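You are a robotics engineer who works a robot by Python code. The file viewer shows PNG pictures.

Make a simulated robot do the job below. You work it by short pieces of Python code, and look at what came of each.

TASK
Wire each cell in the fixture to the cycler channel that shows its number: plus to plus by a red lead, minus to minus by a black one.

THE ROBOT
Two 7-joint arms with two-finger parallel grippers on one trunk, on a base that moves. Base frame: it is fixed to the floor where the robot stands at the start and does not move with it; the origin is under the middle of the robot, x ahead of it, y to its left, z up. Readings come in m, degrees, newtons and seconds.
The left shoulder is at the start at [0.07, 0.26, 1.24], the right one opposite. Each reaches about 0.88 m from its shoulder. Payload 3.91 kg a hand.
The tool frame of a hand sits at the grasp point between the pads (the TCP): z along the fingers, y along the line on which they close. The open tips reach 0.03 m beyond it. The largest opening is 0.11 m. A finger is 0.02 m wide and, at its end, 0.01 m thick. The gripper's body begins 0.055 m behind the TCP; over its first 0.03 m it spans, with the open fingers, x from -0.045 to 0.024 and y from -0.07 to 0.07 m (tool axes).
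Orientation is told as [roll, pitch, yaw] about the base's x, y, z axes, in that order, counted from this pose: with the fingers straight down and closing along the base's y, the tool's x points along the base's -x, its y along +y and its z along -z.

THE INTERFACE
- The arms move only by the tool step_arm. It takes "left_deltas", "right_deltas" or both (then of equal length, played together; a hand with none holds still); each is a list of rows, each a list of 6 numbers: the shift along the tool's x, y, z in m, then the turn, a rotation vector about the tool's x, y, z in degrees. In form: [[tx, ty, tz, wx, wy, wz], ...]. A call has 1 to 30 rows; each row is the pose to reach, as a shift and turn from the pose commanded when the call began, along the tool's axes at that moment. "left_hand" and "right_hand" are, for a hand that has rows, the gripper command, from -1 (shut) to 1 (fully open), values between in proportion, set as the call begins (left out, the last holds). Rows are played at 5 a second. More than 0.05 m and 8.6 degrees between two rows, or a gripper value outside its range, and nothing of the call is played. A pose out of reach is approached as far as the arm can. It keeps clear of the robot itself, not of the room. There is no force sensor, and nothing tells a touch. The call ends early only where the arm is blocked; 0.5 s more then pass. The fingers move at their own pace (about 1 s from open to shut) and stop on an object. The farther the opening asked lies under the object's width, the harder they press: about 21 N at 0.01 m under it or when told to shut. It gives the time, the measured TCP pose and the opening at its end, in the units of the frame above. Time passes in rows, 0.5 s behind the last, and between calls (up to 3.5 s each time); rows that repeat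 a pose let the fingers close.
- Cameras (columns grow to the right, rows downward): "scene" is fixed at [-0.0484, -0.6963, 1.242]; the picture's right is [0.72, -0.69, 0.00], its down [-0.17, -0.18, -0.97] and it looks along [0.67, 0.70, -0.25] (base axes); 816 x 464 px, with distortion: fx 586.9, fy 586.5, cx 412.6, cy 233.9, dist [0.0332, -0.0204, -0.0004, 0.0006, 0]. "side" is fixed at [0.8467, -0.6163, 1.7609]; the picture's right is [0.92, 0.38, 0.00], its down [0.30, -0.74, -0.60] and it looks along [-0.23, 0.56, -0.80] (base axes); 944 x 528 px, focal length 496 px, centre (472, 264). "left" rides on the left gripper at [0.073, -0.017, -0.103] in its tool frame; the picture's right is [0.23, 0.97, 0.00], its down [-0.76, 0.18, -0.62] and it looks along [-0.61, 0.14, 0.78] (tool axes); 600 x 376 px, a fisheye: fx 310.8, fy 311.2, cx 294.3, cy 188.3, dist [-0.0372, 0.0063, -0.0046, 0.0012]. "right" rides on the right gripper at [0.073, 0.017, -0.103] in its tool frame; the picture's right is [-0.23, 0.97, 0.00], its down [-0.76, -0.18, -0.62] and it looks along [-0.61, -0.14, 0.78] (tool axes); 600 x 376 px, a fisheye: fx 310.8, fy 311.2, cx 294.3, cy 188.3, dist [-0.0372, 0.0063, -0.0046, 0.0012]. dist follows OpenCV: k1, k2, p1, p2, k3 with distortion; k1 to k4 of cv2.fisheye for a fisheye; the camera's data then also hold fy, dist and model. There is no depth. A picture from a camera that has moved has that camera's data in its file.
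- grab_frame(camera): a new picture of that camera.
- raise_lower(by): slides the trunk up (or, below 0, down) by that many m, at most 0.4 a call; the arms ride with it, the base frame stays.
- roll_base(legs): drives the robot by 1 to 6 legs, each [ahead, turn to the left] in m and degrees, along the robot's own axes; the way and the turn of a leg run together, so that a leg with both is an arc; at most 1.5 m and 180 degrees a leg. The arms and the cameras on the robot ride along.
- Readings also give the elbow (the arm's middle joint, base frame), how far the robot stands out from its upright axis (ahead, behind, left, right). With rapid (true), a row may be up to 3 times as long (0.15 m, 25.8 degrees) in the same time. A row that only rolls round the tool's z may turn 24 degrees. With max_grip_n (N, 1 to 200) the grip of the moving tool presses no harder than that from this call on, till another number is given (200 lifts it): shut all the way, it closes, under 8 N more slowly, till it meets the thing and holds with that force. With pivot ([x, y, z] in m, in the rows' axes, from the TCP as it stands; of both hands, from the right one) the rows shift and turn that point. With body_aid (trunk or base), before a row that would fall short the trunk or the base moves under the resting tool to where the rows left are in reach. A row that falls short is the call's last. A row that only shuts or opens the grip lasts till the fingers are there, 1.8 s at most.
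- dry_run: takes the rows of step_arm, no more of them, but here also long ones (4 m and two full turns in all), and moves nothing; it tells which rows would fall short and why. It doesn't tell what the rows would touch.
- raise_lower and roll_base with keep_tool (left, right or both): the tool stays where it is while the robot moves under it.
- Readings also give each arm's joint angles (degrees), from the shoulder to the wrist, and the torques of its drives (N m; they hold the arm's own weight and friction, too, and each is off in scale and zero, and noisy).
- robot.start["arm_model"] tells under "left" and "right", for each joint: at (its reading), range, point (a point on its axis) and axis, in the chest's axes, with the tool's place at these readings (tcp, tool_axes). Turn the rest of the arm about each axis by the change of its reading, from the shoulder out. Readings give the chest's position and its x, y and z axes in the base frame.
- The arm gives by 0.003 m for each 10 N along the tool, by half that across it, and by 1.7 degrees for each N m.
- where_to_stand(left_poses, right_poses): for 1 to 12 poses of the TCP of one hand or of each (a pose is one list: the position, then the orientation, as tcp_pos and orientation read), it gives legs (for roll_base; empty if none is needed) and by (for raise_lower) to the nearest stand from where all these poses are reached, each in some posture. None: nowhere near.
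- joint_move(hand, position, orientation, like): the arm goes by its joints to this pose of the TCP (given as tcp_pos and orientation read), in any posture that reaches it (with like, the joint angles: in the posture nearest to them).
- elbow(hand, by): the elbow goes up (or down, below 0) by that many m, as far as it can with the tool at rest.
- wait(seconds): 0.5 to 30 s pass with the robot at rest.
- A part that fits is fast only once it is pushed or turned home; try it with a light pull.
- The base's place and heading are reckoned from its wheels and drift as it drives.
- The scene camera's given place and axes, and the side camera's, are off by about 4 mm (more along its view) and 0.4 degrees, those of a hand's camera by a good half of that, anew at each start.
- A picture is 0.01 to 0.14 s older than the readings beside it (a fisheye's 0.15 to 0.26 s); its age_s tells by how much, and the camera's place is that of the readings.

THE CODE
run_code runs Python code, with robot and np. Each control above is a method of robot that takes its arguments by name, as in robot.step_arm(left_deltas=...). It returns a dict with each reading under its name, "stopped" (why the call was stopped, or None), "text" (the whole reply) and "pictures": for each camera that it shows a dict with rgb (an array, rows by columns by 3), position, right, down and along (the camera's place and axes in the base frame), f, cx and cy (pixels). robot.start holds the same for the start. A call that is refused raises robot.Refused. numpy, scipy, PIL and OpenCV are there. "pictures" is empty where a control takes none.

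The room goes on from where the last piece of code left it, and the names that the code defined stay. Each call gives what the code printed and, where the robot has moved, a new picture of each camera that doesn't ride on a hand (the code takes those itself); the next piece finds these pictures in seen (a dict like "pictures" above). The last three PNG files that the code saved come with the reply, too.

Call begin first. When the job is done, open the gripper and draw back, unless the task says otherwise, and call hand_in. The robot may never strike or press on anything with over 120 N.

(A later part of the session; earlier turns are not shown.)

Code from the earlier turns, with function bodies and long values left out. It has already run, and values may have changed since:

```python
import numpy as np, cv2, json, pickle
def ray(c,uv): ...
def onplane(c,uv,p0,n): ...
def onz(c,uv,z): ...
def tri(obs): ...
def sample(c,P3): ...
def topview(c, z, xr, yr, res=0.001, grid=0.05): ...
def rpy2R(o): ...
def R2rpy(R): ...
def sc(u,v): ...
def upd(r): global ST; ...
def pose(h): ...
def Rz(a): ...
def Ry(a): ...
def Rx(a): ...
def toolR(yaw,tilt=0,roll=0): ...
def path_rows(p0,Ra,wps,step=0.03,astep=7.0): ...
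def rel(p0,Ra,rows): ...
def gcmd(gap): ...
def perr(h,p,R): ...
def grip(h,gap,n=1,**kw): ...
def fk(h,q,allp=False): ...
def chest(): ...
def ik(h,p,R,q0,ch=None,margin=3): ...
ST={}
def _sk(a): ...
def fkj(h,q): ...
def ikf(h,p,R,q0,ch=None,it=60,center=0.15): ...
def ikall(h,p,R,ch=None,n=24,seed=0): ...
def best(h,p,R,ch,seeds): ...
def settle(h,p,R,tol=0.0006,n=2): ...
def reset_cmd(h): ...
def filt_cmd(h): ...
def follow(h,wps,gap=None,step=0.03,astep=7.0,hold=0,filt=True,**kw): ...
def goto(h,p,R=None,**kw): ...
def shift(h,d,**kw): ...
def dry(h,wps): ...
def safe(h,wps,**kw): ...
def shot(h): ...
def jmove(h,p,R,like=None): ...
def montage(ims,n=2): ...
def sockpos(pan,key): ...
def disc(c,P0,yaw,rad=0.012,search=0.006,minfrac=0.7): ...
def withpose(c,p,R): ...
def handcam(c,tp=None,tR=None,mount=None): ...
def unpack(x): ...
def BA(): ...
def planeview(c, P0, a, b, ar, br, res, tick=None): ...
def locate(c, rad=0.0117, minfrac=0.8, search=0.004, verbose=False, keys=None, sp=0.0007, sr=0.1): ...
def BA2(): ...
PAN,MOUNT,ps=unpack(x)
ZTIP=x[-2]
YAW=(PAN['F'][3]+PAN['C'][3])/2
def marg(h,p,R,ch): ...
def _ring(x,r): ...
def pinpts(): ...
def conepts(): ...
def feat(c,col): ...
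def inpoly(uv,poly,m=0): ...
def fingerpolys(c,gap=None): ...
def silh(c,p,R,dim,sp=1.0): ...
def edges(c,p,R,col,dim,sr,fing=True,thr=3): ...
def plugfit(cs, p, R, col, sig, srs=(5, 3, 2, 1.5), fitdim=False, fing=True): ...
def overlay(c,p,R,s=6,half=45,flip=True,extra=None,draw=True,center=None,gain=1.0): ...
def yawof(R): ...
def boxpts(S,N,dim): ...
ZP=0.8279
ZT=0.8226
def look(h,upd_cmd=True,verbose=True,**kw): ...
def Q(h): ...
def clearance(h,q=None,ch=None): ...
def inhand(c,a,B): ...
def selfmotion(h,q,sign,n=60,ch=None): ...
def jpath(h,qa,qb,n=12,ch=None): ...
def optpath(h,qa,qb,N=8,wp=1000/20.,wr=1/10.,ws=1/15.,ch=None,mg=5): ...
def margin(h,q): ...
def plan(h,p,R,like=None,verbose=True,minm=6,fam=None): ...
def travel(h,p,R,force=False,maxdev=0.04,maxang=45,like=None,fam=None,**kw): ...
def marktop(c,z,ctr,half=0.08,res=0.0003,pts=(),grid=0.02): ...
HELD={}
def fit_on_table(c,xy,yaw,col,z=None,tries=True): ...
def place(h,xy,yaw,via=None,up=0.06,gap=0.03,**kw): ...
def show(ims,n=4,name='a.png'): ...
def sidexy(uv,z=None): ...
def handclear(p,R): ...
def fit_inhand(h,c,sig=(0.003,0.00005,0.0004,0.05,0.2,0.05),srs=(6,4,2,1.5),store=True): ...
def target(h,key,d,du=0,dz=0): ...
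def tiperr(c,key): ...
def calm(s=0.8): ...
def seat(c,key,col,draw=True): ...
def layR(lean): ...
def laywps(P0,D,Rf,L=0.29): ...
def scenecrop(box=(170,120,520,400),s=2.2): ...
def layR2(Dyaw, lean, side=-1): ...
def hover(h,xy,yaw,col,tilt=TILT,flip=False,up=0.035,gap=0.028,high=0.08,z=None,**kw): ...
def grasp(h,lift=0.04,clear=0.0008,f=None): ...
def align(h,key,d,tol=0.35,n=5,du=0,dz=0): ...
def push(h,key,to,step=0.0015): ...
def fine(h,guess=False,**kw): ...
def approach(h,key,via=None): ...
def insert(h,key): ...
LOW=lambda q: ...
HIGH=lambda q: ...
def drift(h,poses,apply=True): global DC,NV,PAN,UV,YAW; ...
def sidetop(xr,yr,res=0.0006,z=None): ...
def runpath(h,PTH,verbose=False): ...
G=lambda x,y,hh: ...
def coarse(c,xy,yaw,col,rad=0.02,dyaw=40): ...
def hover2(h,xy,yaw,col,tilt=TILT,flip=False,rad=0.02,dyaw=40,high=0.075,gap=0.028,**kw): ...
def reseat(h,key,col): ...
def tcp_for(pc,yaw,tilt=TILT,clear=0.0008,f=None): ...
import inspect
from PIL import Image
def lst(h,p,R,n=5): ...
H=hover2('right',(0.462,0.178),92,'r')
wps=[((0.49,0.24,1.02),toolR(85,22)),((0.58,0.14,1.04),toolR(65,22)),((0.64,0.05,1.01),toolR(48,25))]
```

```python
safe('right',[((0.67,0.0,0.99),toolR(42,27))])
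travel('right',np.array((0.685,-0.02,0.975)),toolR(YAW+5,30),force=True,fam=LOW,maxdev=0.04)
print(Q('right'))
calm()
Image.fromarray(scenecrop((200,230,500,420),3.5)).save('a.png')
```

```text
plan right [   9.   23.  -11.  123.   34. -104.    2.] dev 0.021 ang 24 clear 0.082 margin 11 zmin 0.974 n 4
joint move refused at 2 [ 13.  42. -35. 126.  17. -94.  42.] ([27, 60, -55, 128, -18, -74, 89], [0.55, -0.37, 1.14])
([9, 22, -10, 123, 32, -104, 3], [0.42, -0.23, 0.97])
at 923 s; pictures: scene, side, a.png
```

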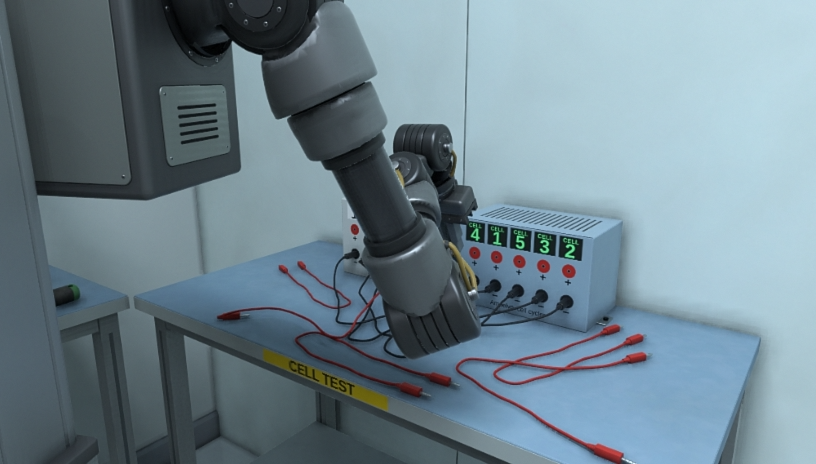

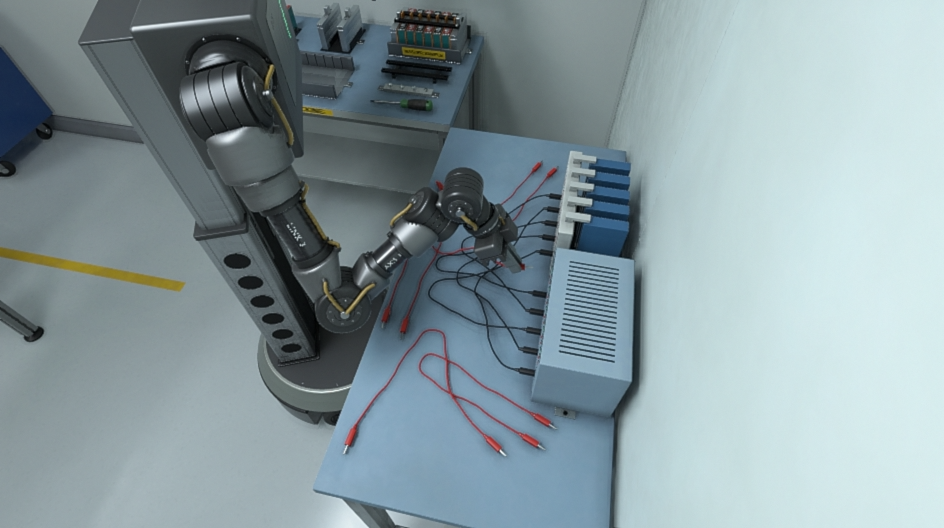

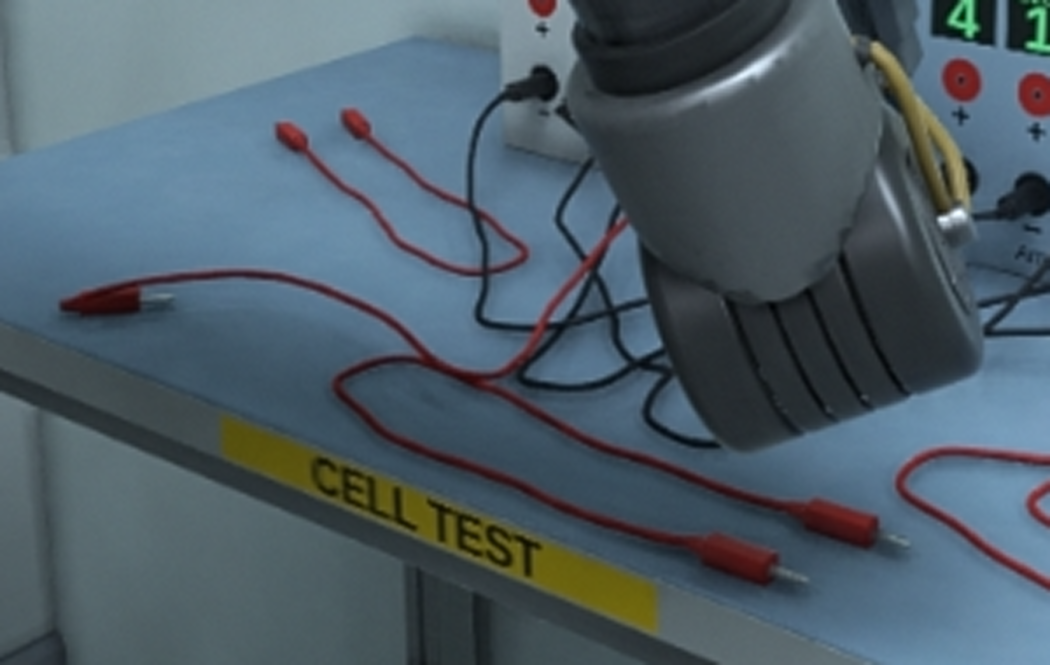

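```python
approach('right',('C',0,1))
show(HELD['right']['ims'],name='b.png')
```

```text
Traceback (most recent call last):
  File "code120", line 1, in <module>
    approach('right',('C',0,1))
    ~~~~~~~~^^^^^^^^^^^^^^^^^^^
RuntimeError: no posture
at 923 s; pictures: scene, side
```

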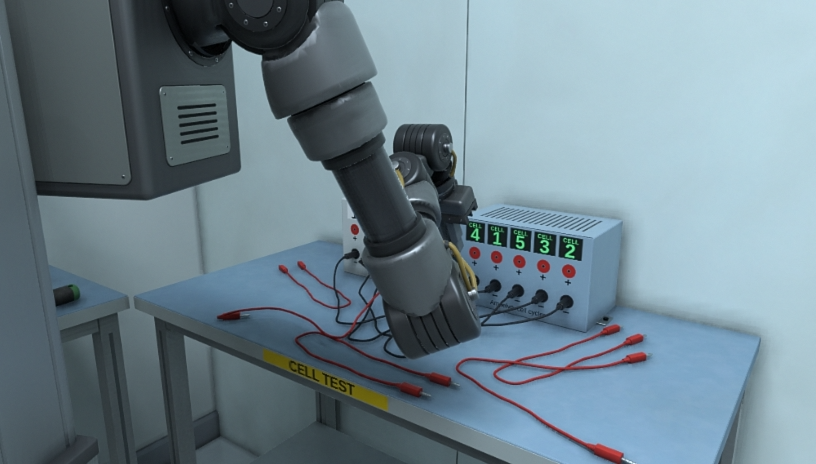

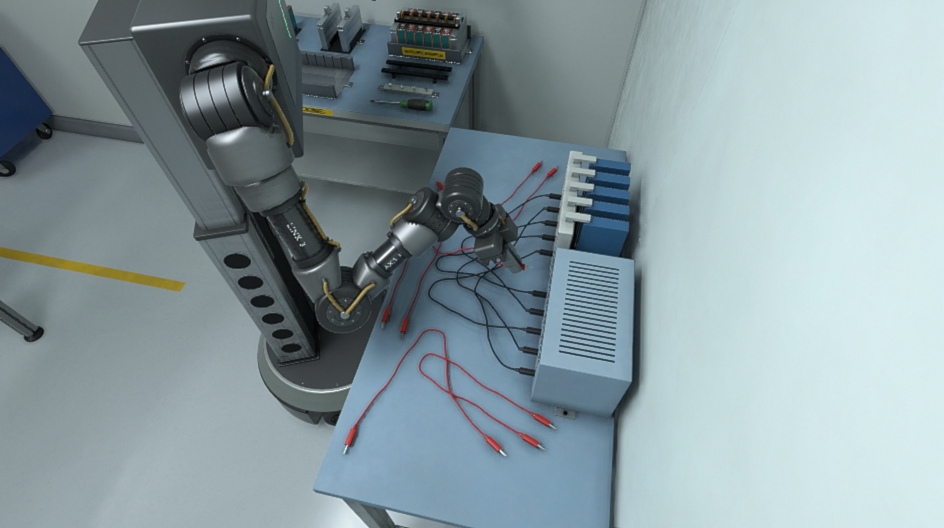

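```python
print(ST.keys() if isinstance(ST,dict) else type(ST))
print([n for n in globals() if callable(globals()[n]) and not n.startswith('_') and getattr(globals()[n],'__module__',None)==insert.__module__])
import dis
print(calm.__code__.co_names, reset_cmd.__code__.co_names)
```

```text
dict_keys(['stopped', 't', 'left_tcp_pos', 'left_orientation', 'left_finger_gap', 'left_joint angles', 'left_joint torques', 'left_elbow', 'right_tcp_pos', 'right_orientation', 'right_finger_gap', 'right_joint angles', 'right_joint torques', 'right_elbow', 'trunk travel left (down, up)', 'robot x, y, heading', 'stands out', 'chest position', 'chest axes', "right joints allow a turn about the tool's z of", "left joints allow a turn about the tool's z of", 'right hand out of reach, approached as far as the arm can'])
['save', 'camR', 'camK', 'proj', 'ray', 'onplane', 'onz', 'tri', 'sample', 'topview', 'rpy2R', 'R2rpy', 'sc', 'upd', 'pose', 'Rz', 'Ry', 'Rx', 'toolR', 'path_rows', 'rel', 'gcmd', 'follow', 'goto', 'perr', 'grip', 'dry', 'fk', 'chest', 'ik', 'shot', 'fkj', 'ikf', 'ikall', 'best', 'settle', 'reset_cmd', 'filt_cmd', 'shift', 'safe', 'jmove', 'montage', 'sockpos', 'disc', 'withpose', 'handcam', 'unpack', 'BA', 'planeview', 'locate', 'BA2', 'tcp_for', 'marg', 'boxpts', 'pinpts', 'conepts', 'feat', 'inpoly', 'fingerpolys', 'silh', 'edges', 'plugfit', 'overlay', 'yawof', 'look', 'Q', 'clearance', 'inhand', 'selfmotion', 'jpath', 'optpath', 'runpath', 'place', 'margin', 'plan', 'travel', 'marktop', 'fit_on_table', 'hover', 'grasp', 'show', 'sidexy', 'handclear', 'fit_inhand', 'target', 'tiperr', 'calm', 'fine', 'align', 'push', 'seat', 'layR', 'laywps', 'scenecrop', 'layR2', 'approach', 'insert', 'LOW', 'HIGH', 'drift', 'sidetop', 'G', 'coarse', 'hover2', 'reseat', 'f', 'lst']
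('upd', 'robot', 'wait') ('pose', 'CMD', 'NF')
at 923 s; pictures: none, as the robot has not moved
```

```python
print(ST['chest position'],ST['trunk travel left (down, up)'],pose('right')[0])
r=robot.raise_lower(by=0.05,keep_tool='right'); upd(r); print(r['stopped'])
calm()
print(ST['chest position'],pose('right')[0],Q('right'))
reset_cmd('right'); reset_cmd('left')
for d,dz in [(0.034,0.03),(0.012,0),(-0.016,0)]:
    p,R=target('right',('C',0,1),d,0,dz); print(np.round(p,3)); lst('right',p,R,2)
```

```text
[0.0694, -0.0005, 1.3183] [-0.829, 0.111] [ 0.6853 -0.02    0.9744]
None
[0.0699, -0.0006, 1.3686] [ 0.6851 -0.0191  0.975 ] ([5, 17, -8, 118, 33, -95, -2], [0.39, -0.23, 1.01])
[ 0.691 -0.021  0.982]
    [array([   8.72,    4.33,   13.99,  115.98,  -12.49, -101.11,   22.28]), 13.89, array([ 0.37, -0.15,  1.  ])]
    [array([   8.43,   18.32,   -7.77,  115.6 ,   28.85, -101.68,    6.3 ]), 13.32, array([ 0.41, -0.22,  1.02])]
[ 0.713 -0.017  0.952]
    [array([  9.06,  12.89,  -1.78, 108.18,  24.14, -94.8 ,   3.26]), 20.2, array([ 0.4 , -0.19,  1.01])]
    [array([ 10.44,   3.99,  18.06, 108.1 , -25.99, -94.86,  31.66]), 20.14, array([ 0.38, -0.15,  1.  ])]
[ 0.74  -0.011  0.952]
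    [array([ 12.63,  10.62,   3.13, 103.04,  16.75, -92.99,   4.6 ]), 22.01, array([ 0.41, -0.17,  1.01])]
    [array([ 14.52,   5.43,  19.31, 102.3 , -31.77, -93.32,  35.94]), 21.68, array([ 0.4 , -0.14,  1.01])]
at 925 s; pictures: scene, side
```

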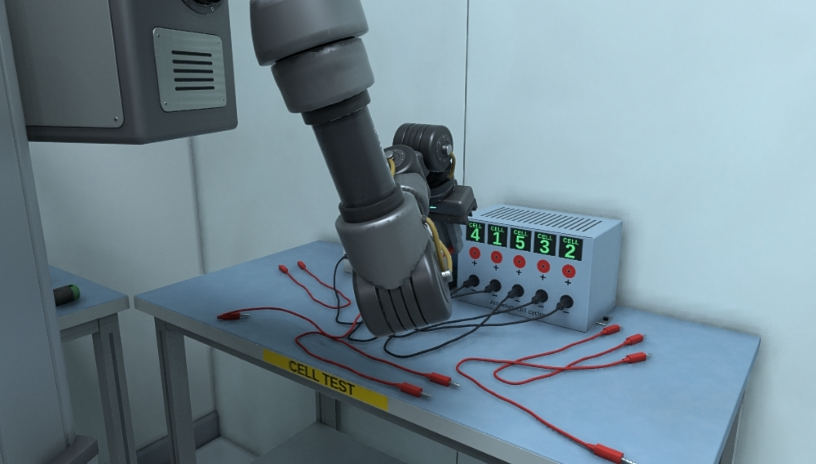

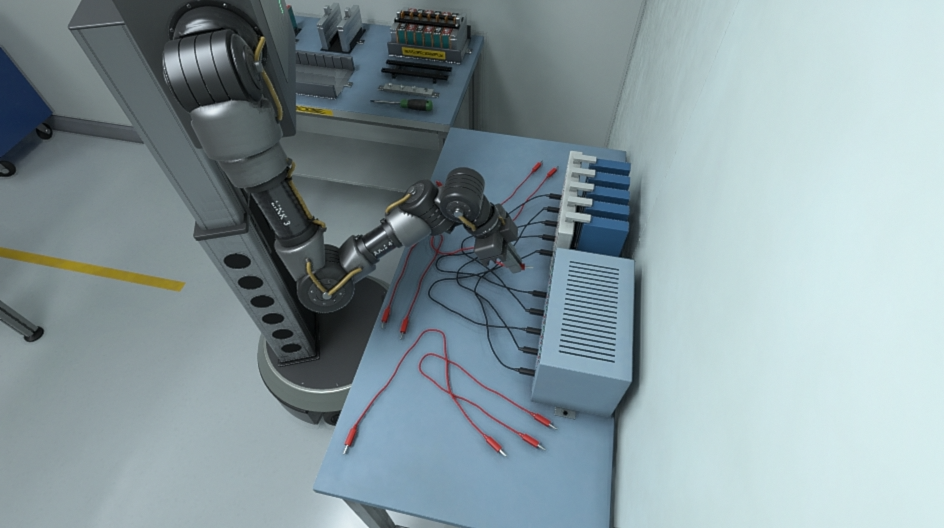

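```python
approach('right',('C',0,1))
show(HELD['right']['ims'],name='b.png')
c=shot('right'); Image.fromarray(c['rgb']).resize((1200,752)).rotate(180).save('a.png')
```

```text
in hand [-1.9545 -0.0804 28.2463] {'n': 31, 'med': 0.23, 'd': array([-0.21, -0.03,  0.12, -0.  ,  0.06,  0.01])} ([10, 14, -5, 107, 33, -95, -3], [0.4, -0.19, 1.01]) 0.115
  align [-3.36  1.15  1.34] [ 0.13 -0.09  0.08] 15 0.04
  align [-2.32 -0.15  0.71] [ 0.13 -0.1   0.08] 15 0.03
at 931 s; pictures: scene, side, b.png, a.png
```

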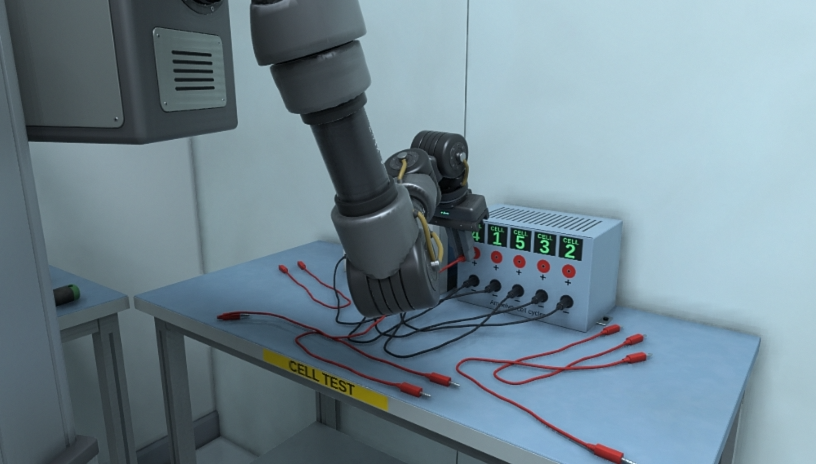

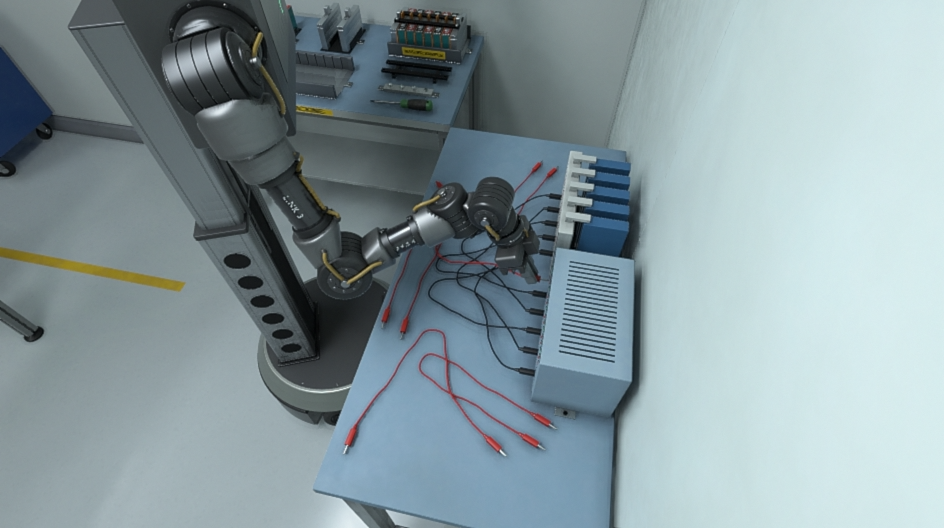

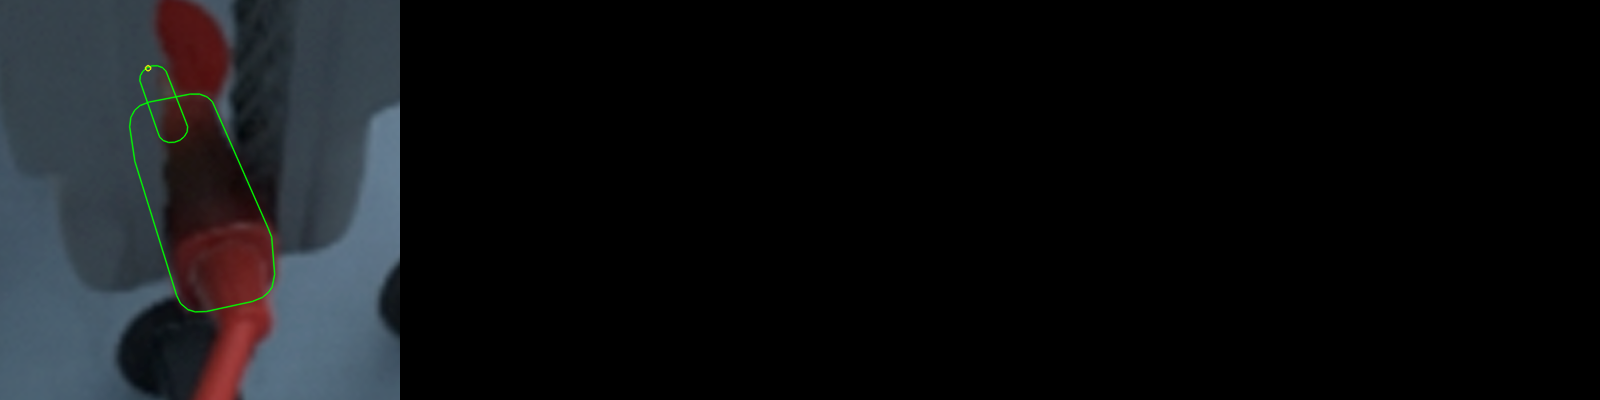

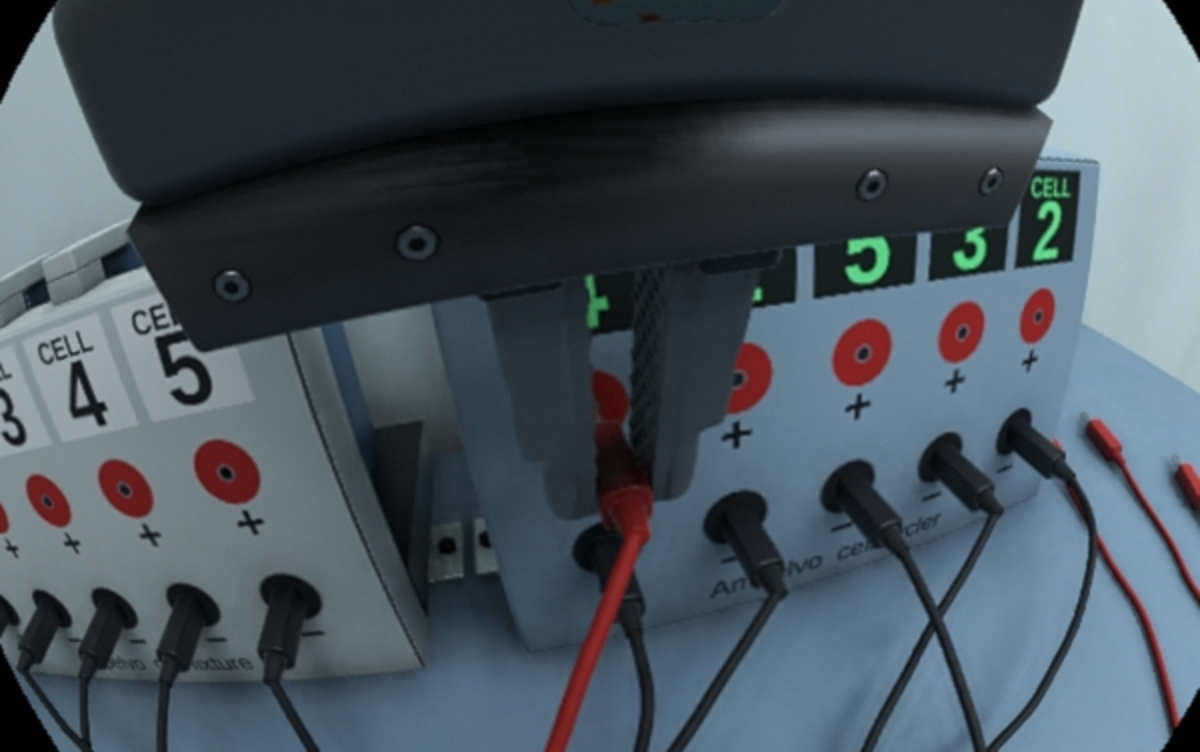

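```python
insert('right',('C',0,1))
print(pose('right')[0])
```

```text
cmd 4.0 is [3.93 0.29 0.36] n 16 slip [-0.15  0.04] t6 0.67 gap 0.011
  cmd 11.0 is [10.12  0.35  0.37] n 16 slip [-0.13  0.07] t6 0.84 gap 0.011
  cmd 21.0 is [16.93  0.31  0.31] n 16 slip [0.1  0.11] t6 1.96 gap 0.011
  cmd 23.5 is [16.94  0.31  0.26] n 16 slip [0.06 0.11] t6 2.59 gap 0.011
  cmd 14.7 is [16.99  0.29  0.36] n 16 slip [0.05 0.11] t6 -0.03 gap 0.011
  cmd 21.4 is [16.96  0.29  0.3 ] n 16 slip [0.07 0.11] t6 1.82 gap 0.011
  home at 16.9, the pull moved it -0.05, tcp 28.6 from the panel
  seat [ 1.32 -0.17  0.01 -3.75  0.07 -1.35] 60 0.13
[ 0.7082 -0.017   1.0057]
at 948 s; pictures: scene, side, a.png
```

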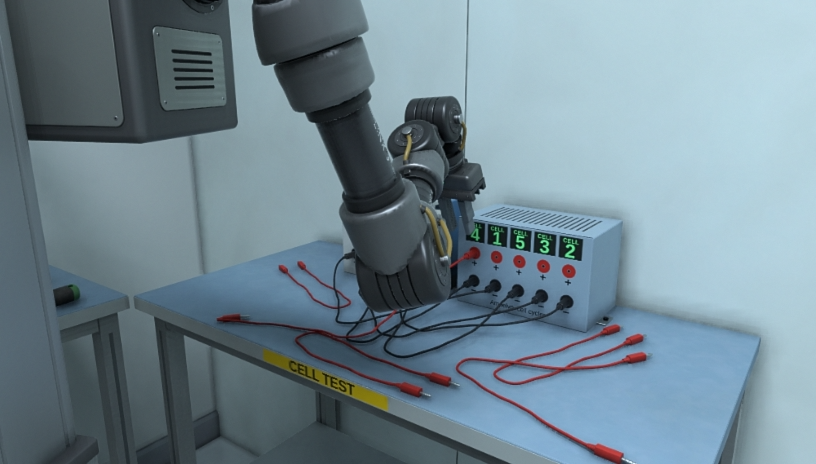

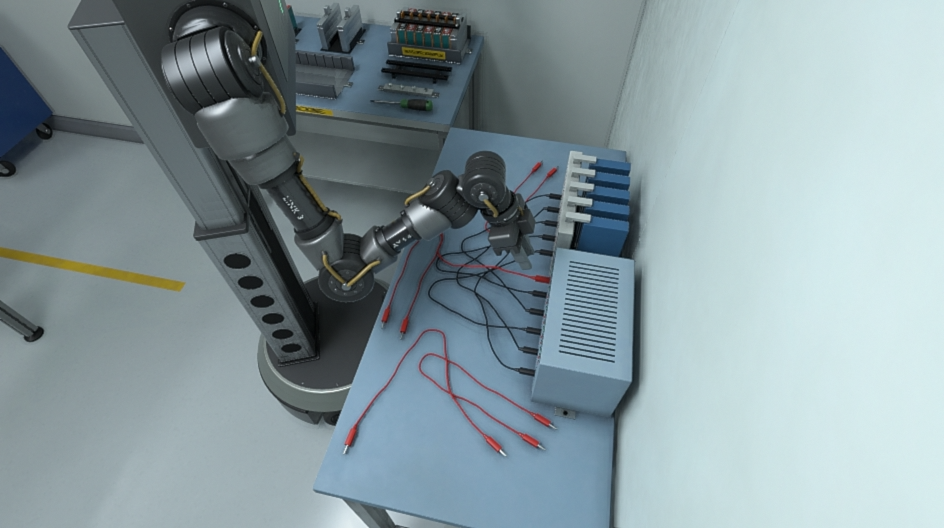

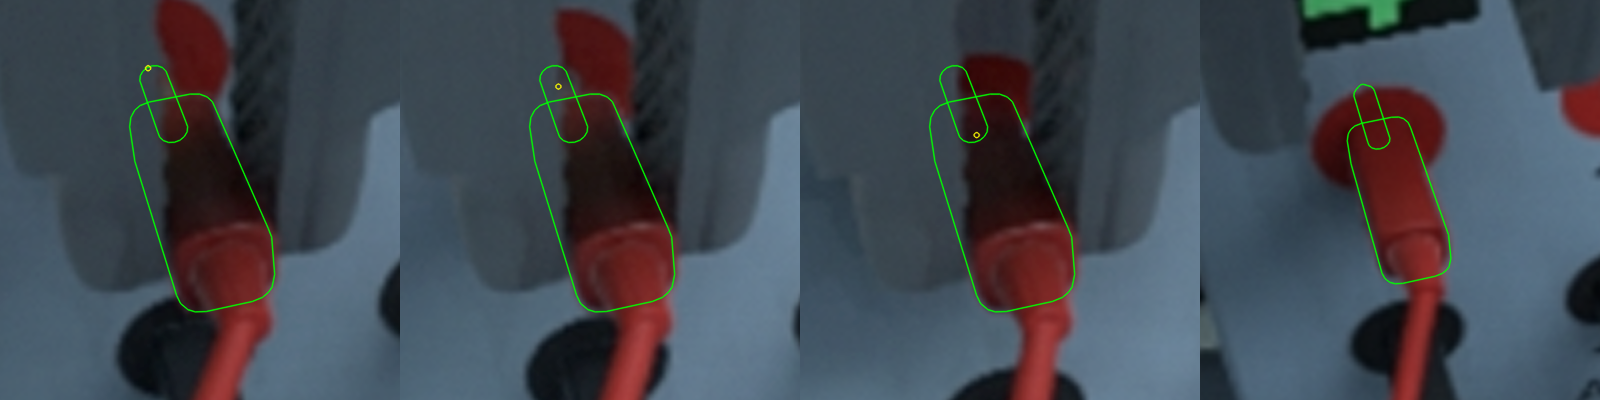

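```python
grip('right',0.07)
travel('right',np.array((0.60,0.06,1.02)),toolR(75,15),force=True,fam=HIGH,maxdev=0.06)
safe('right',[((0.44,0.14,0.95),toolR(90,10))])
calm()
c=shot('right')
Image.fromarray(topview(c,ZP,(0.33,0.58),(0.05,0.35),0.0003)).save('a.png')
Image.fromarray(scenecrop((200,270,400,380),5)).save('b.png')
print(Q('right'))
```

```text
plan right [  91.   46. -113.  120.  -57.  -18.  119.] dev 0.032 ang 30 clear 0.132 margin 24 zmin 0.999 n 4
([82, 17, -117, 120, -60, -28, 133], [0.62, -0.03, 1.31])
at 958 s; pictures: scene, side, a.png, b.png
```

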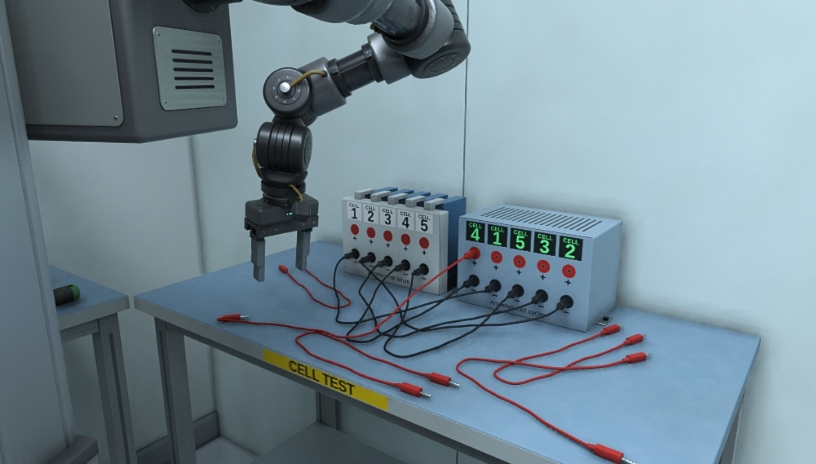

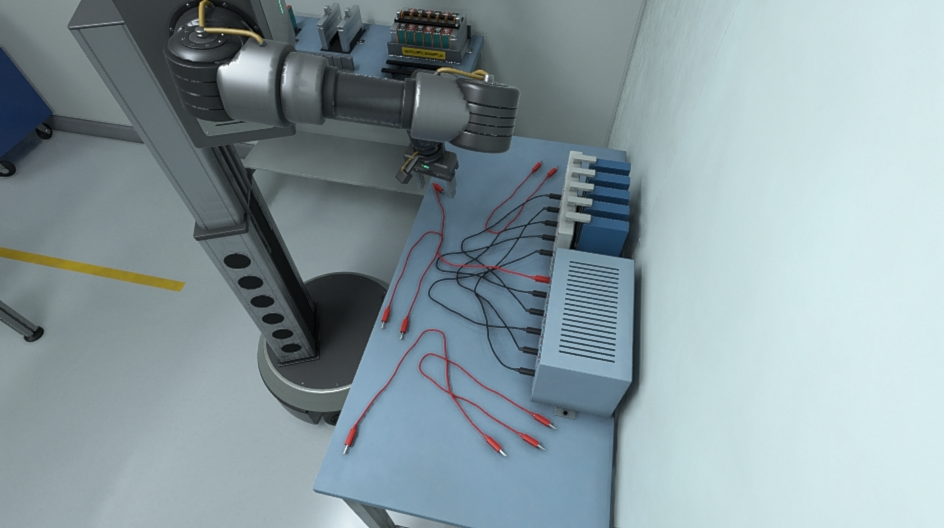

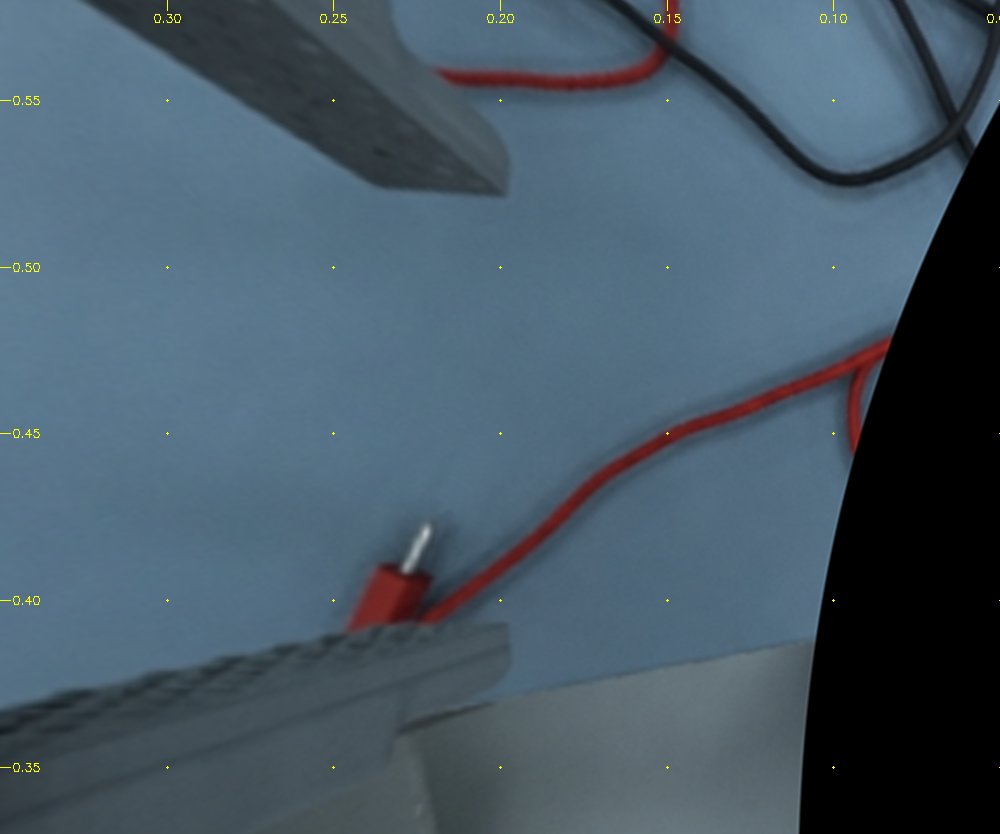

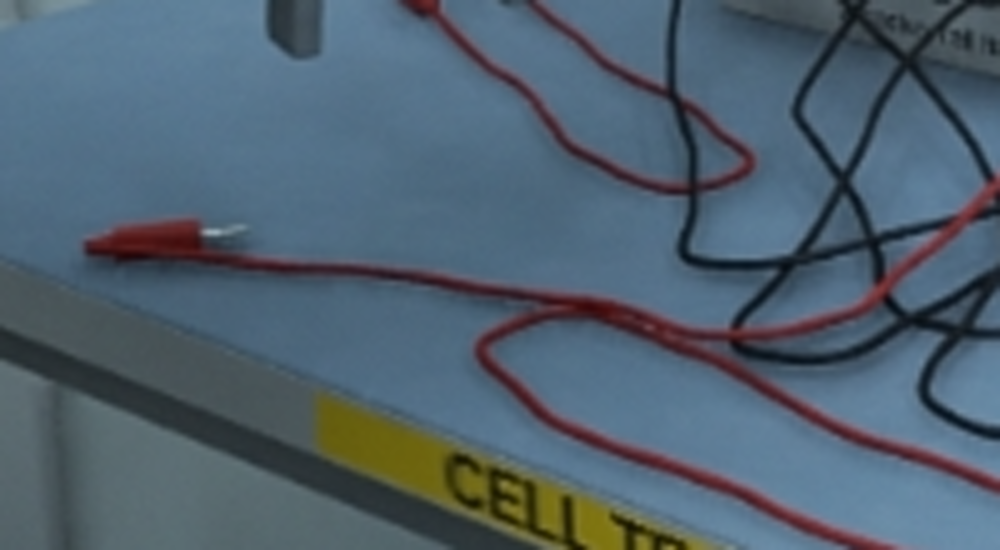

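```python
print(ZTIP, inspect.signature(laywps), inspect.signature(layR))
zp=ZT+ZTIP+0.0007
pp=np.array([0.4335,0.1745,zp]); Rp=toolR(131,0)
safe('right',[(pp+[0,0,0.05],Rp)],gap=0.022)
calm()
c=shot('right')
im=topview(c,ZT+0.002,(0.33,0.53),(0.08,0.30),0.0003)
Image.fromarray(im).save('a.png')
print(pose('right')[0],Q('right'))
```

```text
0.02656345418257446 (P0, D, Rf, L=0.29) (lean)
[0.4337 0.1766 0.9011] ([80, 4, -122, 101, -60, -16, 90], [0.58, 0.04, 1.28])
at 961 s; pictures: scene, side, a.png
```

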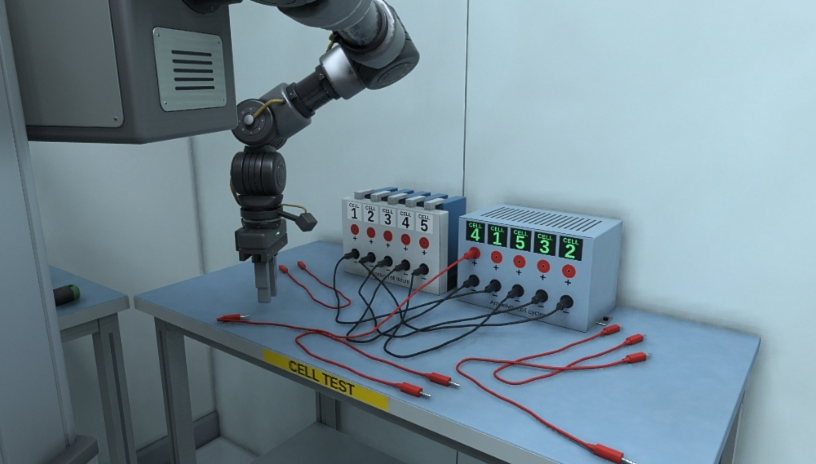

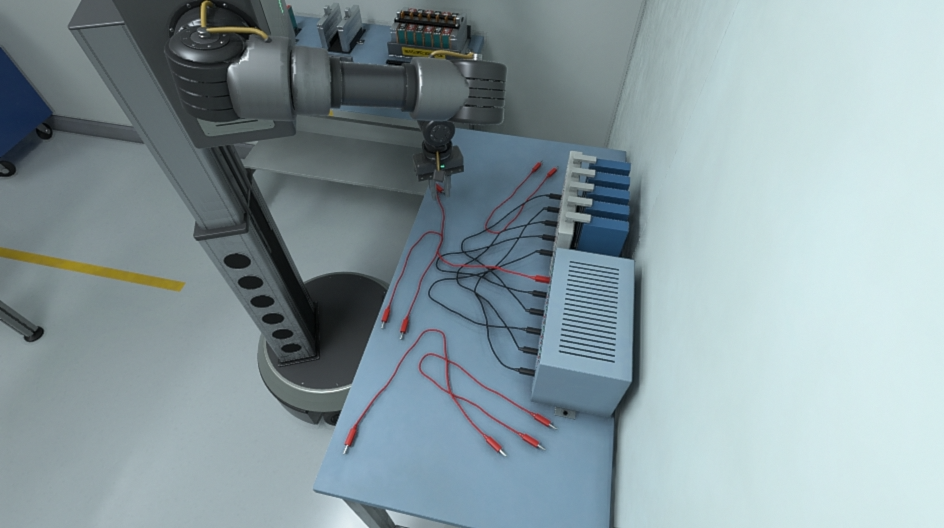

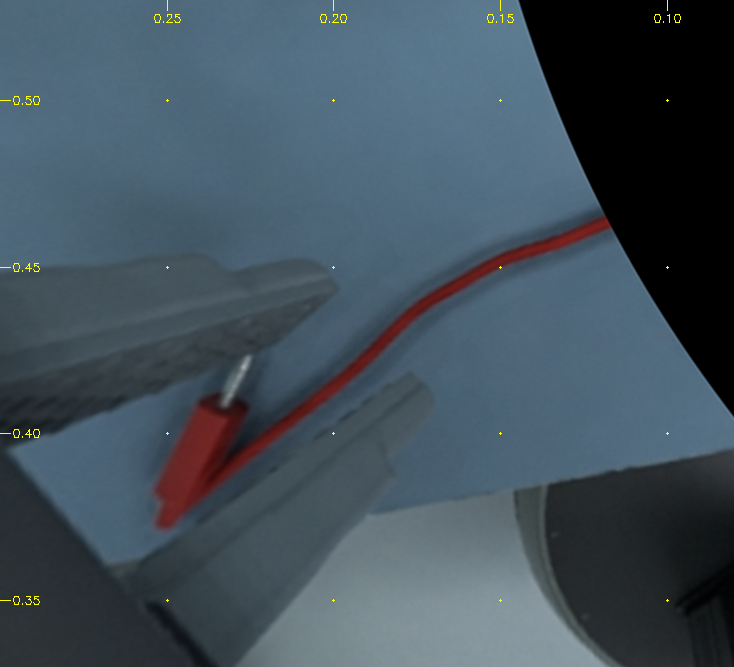

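```python
pp=np.array([0.4355,0.175,zp])
safe('right',[(pp+[0,0,0.012],Rp),(pp,Rp)],step=0.012)
grip('right',0.0)
print(ST['right_finger_gap'])
safe('right',[(pp+[0.01,0,0.04],Rp),((0.46,0.19,zp+0.11),toolR(115,0)),((0.485,0.235,zp+0.11),toolR(100,0))],step=0.02)
calm()
Image.fromarray(scenecrop((200,200,440,380),4)).save('b.png')
```

```text
0.0026
at 966 s; pictures: scene, side, b.png
```

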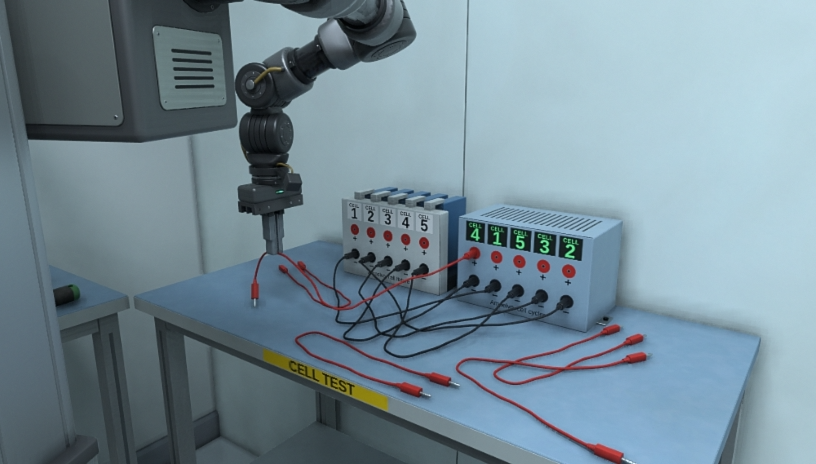

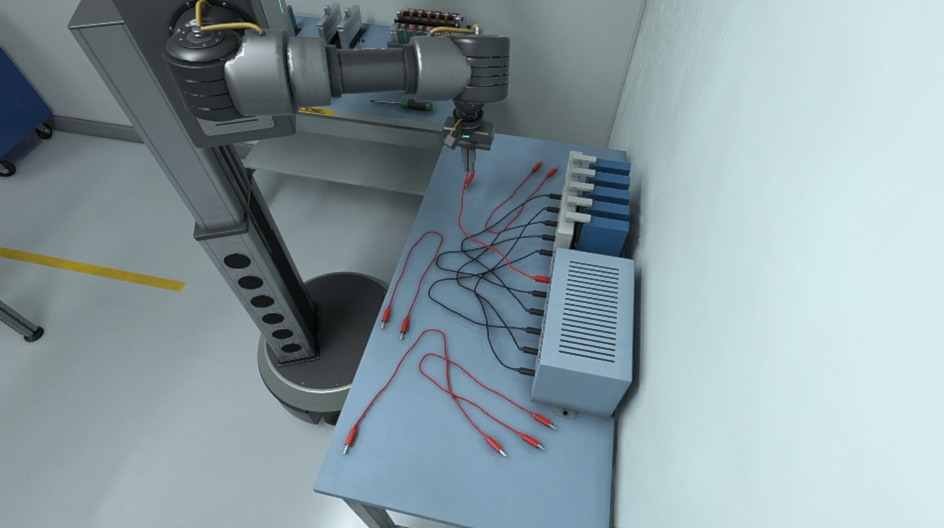

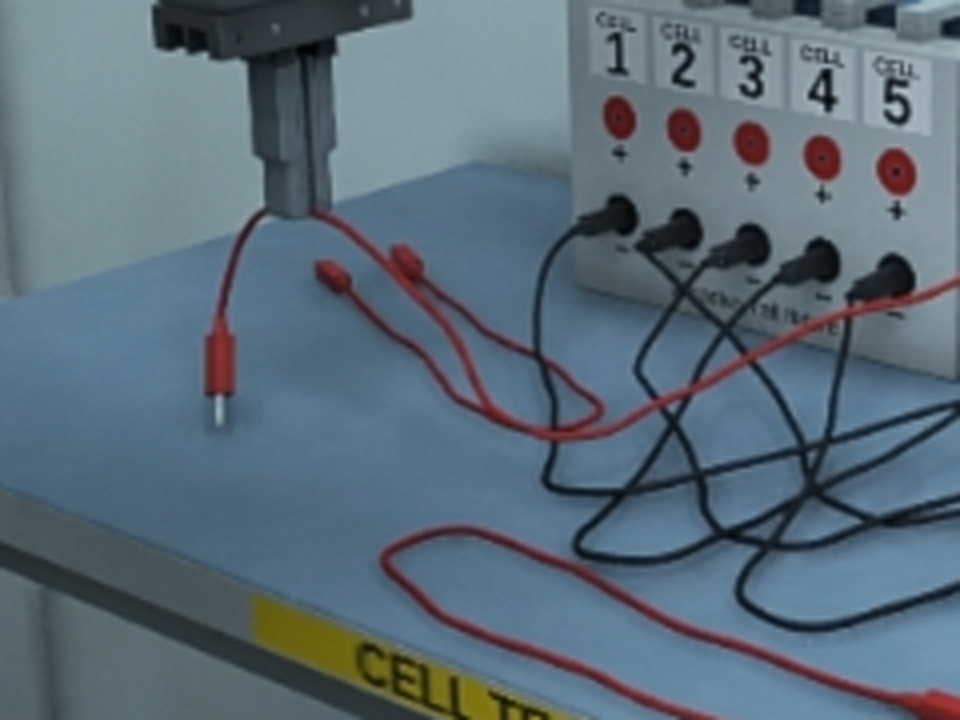

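```python
P0=np.array([0.485,0.235,zp+0.11]); D=np.array([0.05,-1.0,0]); D/=np.linalg.norm(D); Rp=toolR(97,0)
wps=[(P0+D*a+np.array([0,0,-b]),Rp) for a,b in [(0.004,0.008),(0.02,0.018),(0.04,0.033),(0.06,0.055),(0.075,0.08),(0.083,0.102)]]
safe('right',wps,step=0.008)
grip('right',0.03)
safe('right',[(wps[-1][0]+[0,0,0.07],Rp),((0.48,0.2,0.95),toolR(95,20))])
calm()
c=shot('right')
Image.fromarray(topview(c,ZP,(0.38,0.62),(0.1,0.36),0.0003)).save('a.png')
Image.fromarray(scenecrop((200,200,440,380),4)).save('b.png')
```

```text
at 974 s; pictures: scene, side, a.png, b.png
```

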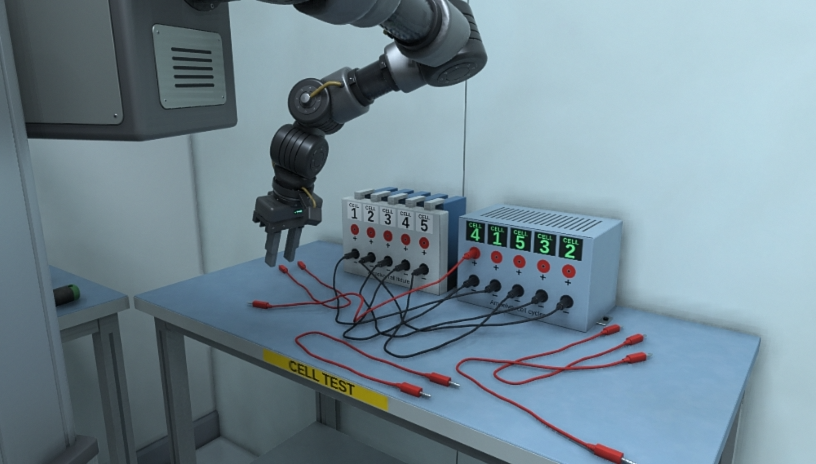

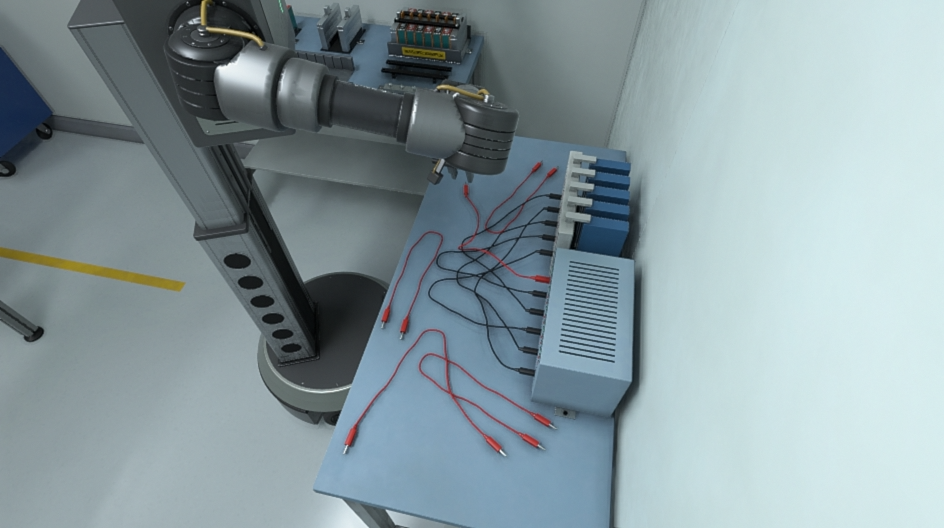

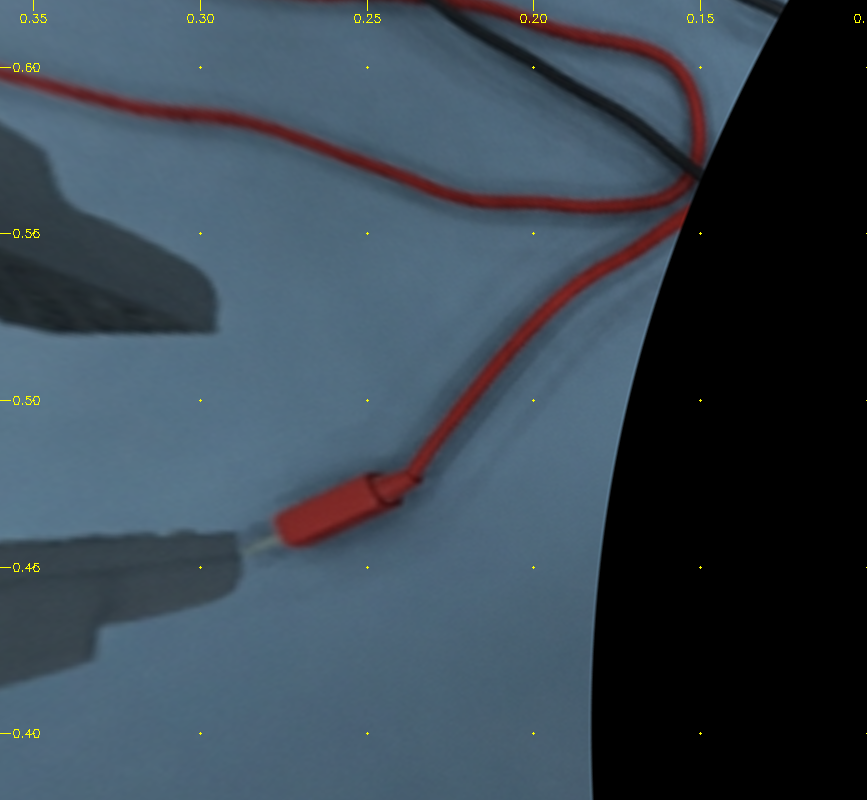

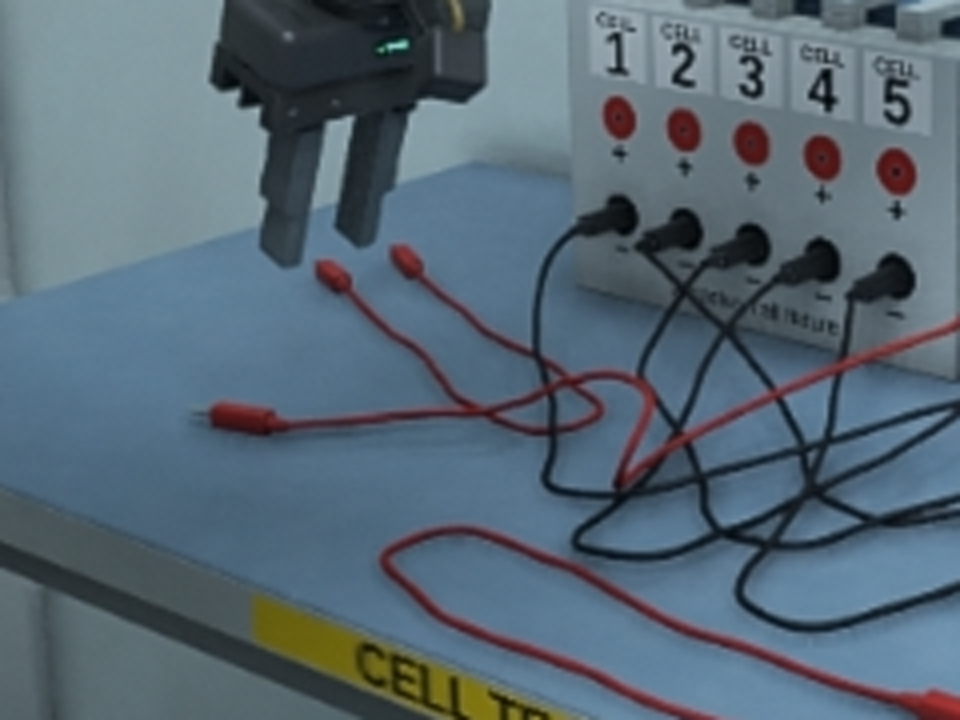

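```python
H=hover2('right',(0.467,0.261),113,'r')
grasp('right',lift=0.05)
show(H['ims'],name='b.png')
wps=[((0.46,0.28,0.98),toolR(100,22)),((0.50,0.22,1.07),toolR(85,20)),((0.58,0.16,1.06),toolR(62,24)),((0.63,0.14,1.03),toolR(50,26))]
print(dry('right',wps))
safe('right',wps)
print(Q('right'))
```

```text
coarse 96 [0.464 0.262] 113
locate right 0 [0. 0. 0. 0. 0. 0.] None
plug [0.4649 0.2621] 114.3 {'n': 120, 'med': 0.1, 'd': array([-0.25, -0.92, -0.01, -0.02,  0.02,  1.27]), 'frac': 0.86} ([73, 16, -117, 92, -33, -15, 81], [0.61, -0.03, 1.25]) 0.162
grasp: table [ 0.0357  0.     26.1048] n 0 fit [ 0.5419 -0.0434 25.2117] {'n': 33, 'med': 0.13, 'd': array([-0.84, -0.04,  0.6 , -0.  ,  0.09,  0.02])} gap 0.0109 0.0109
every row is in reach
([88, 36, -108, 113, -58, -31, 146], [0.66, -0.15, 1.35])
at 987 s; pictures: scene, side, b.png
```

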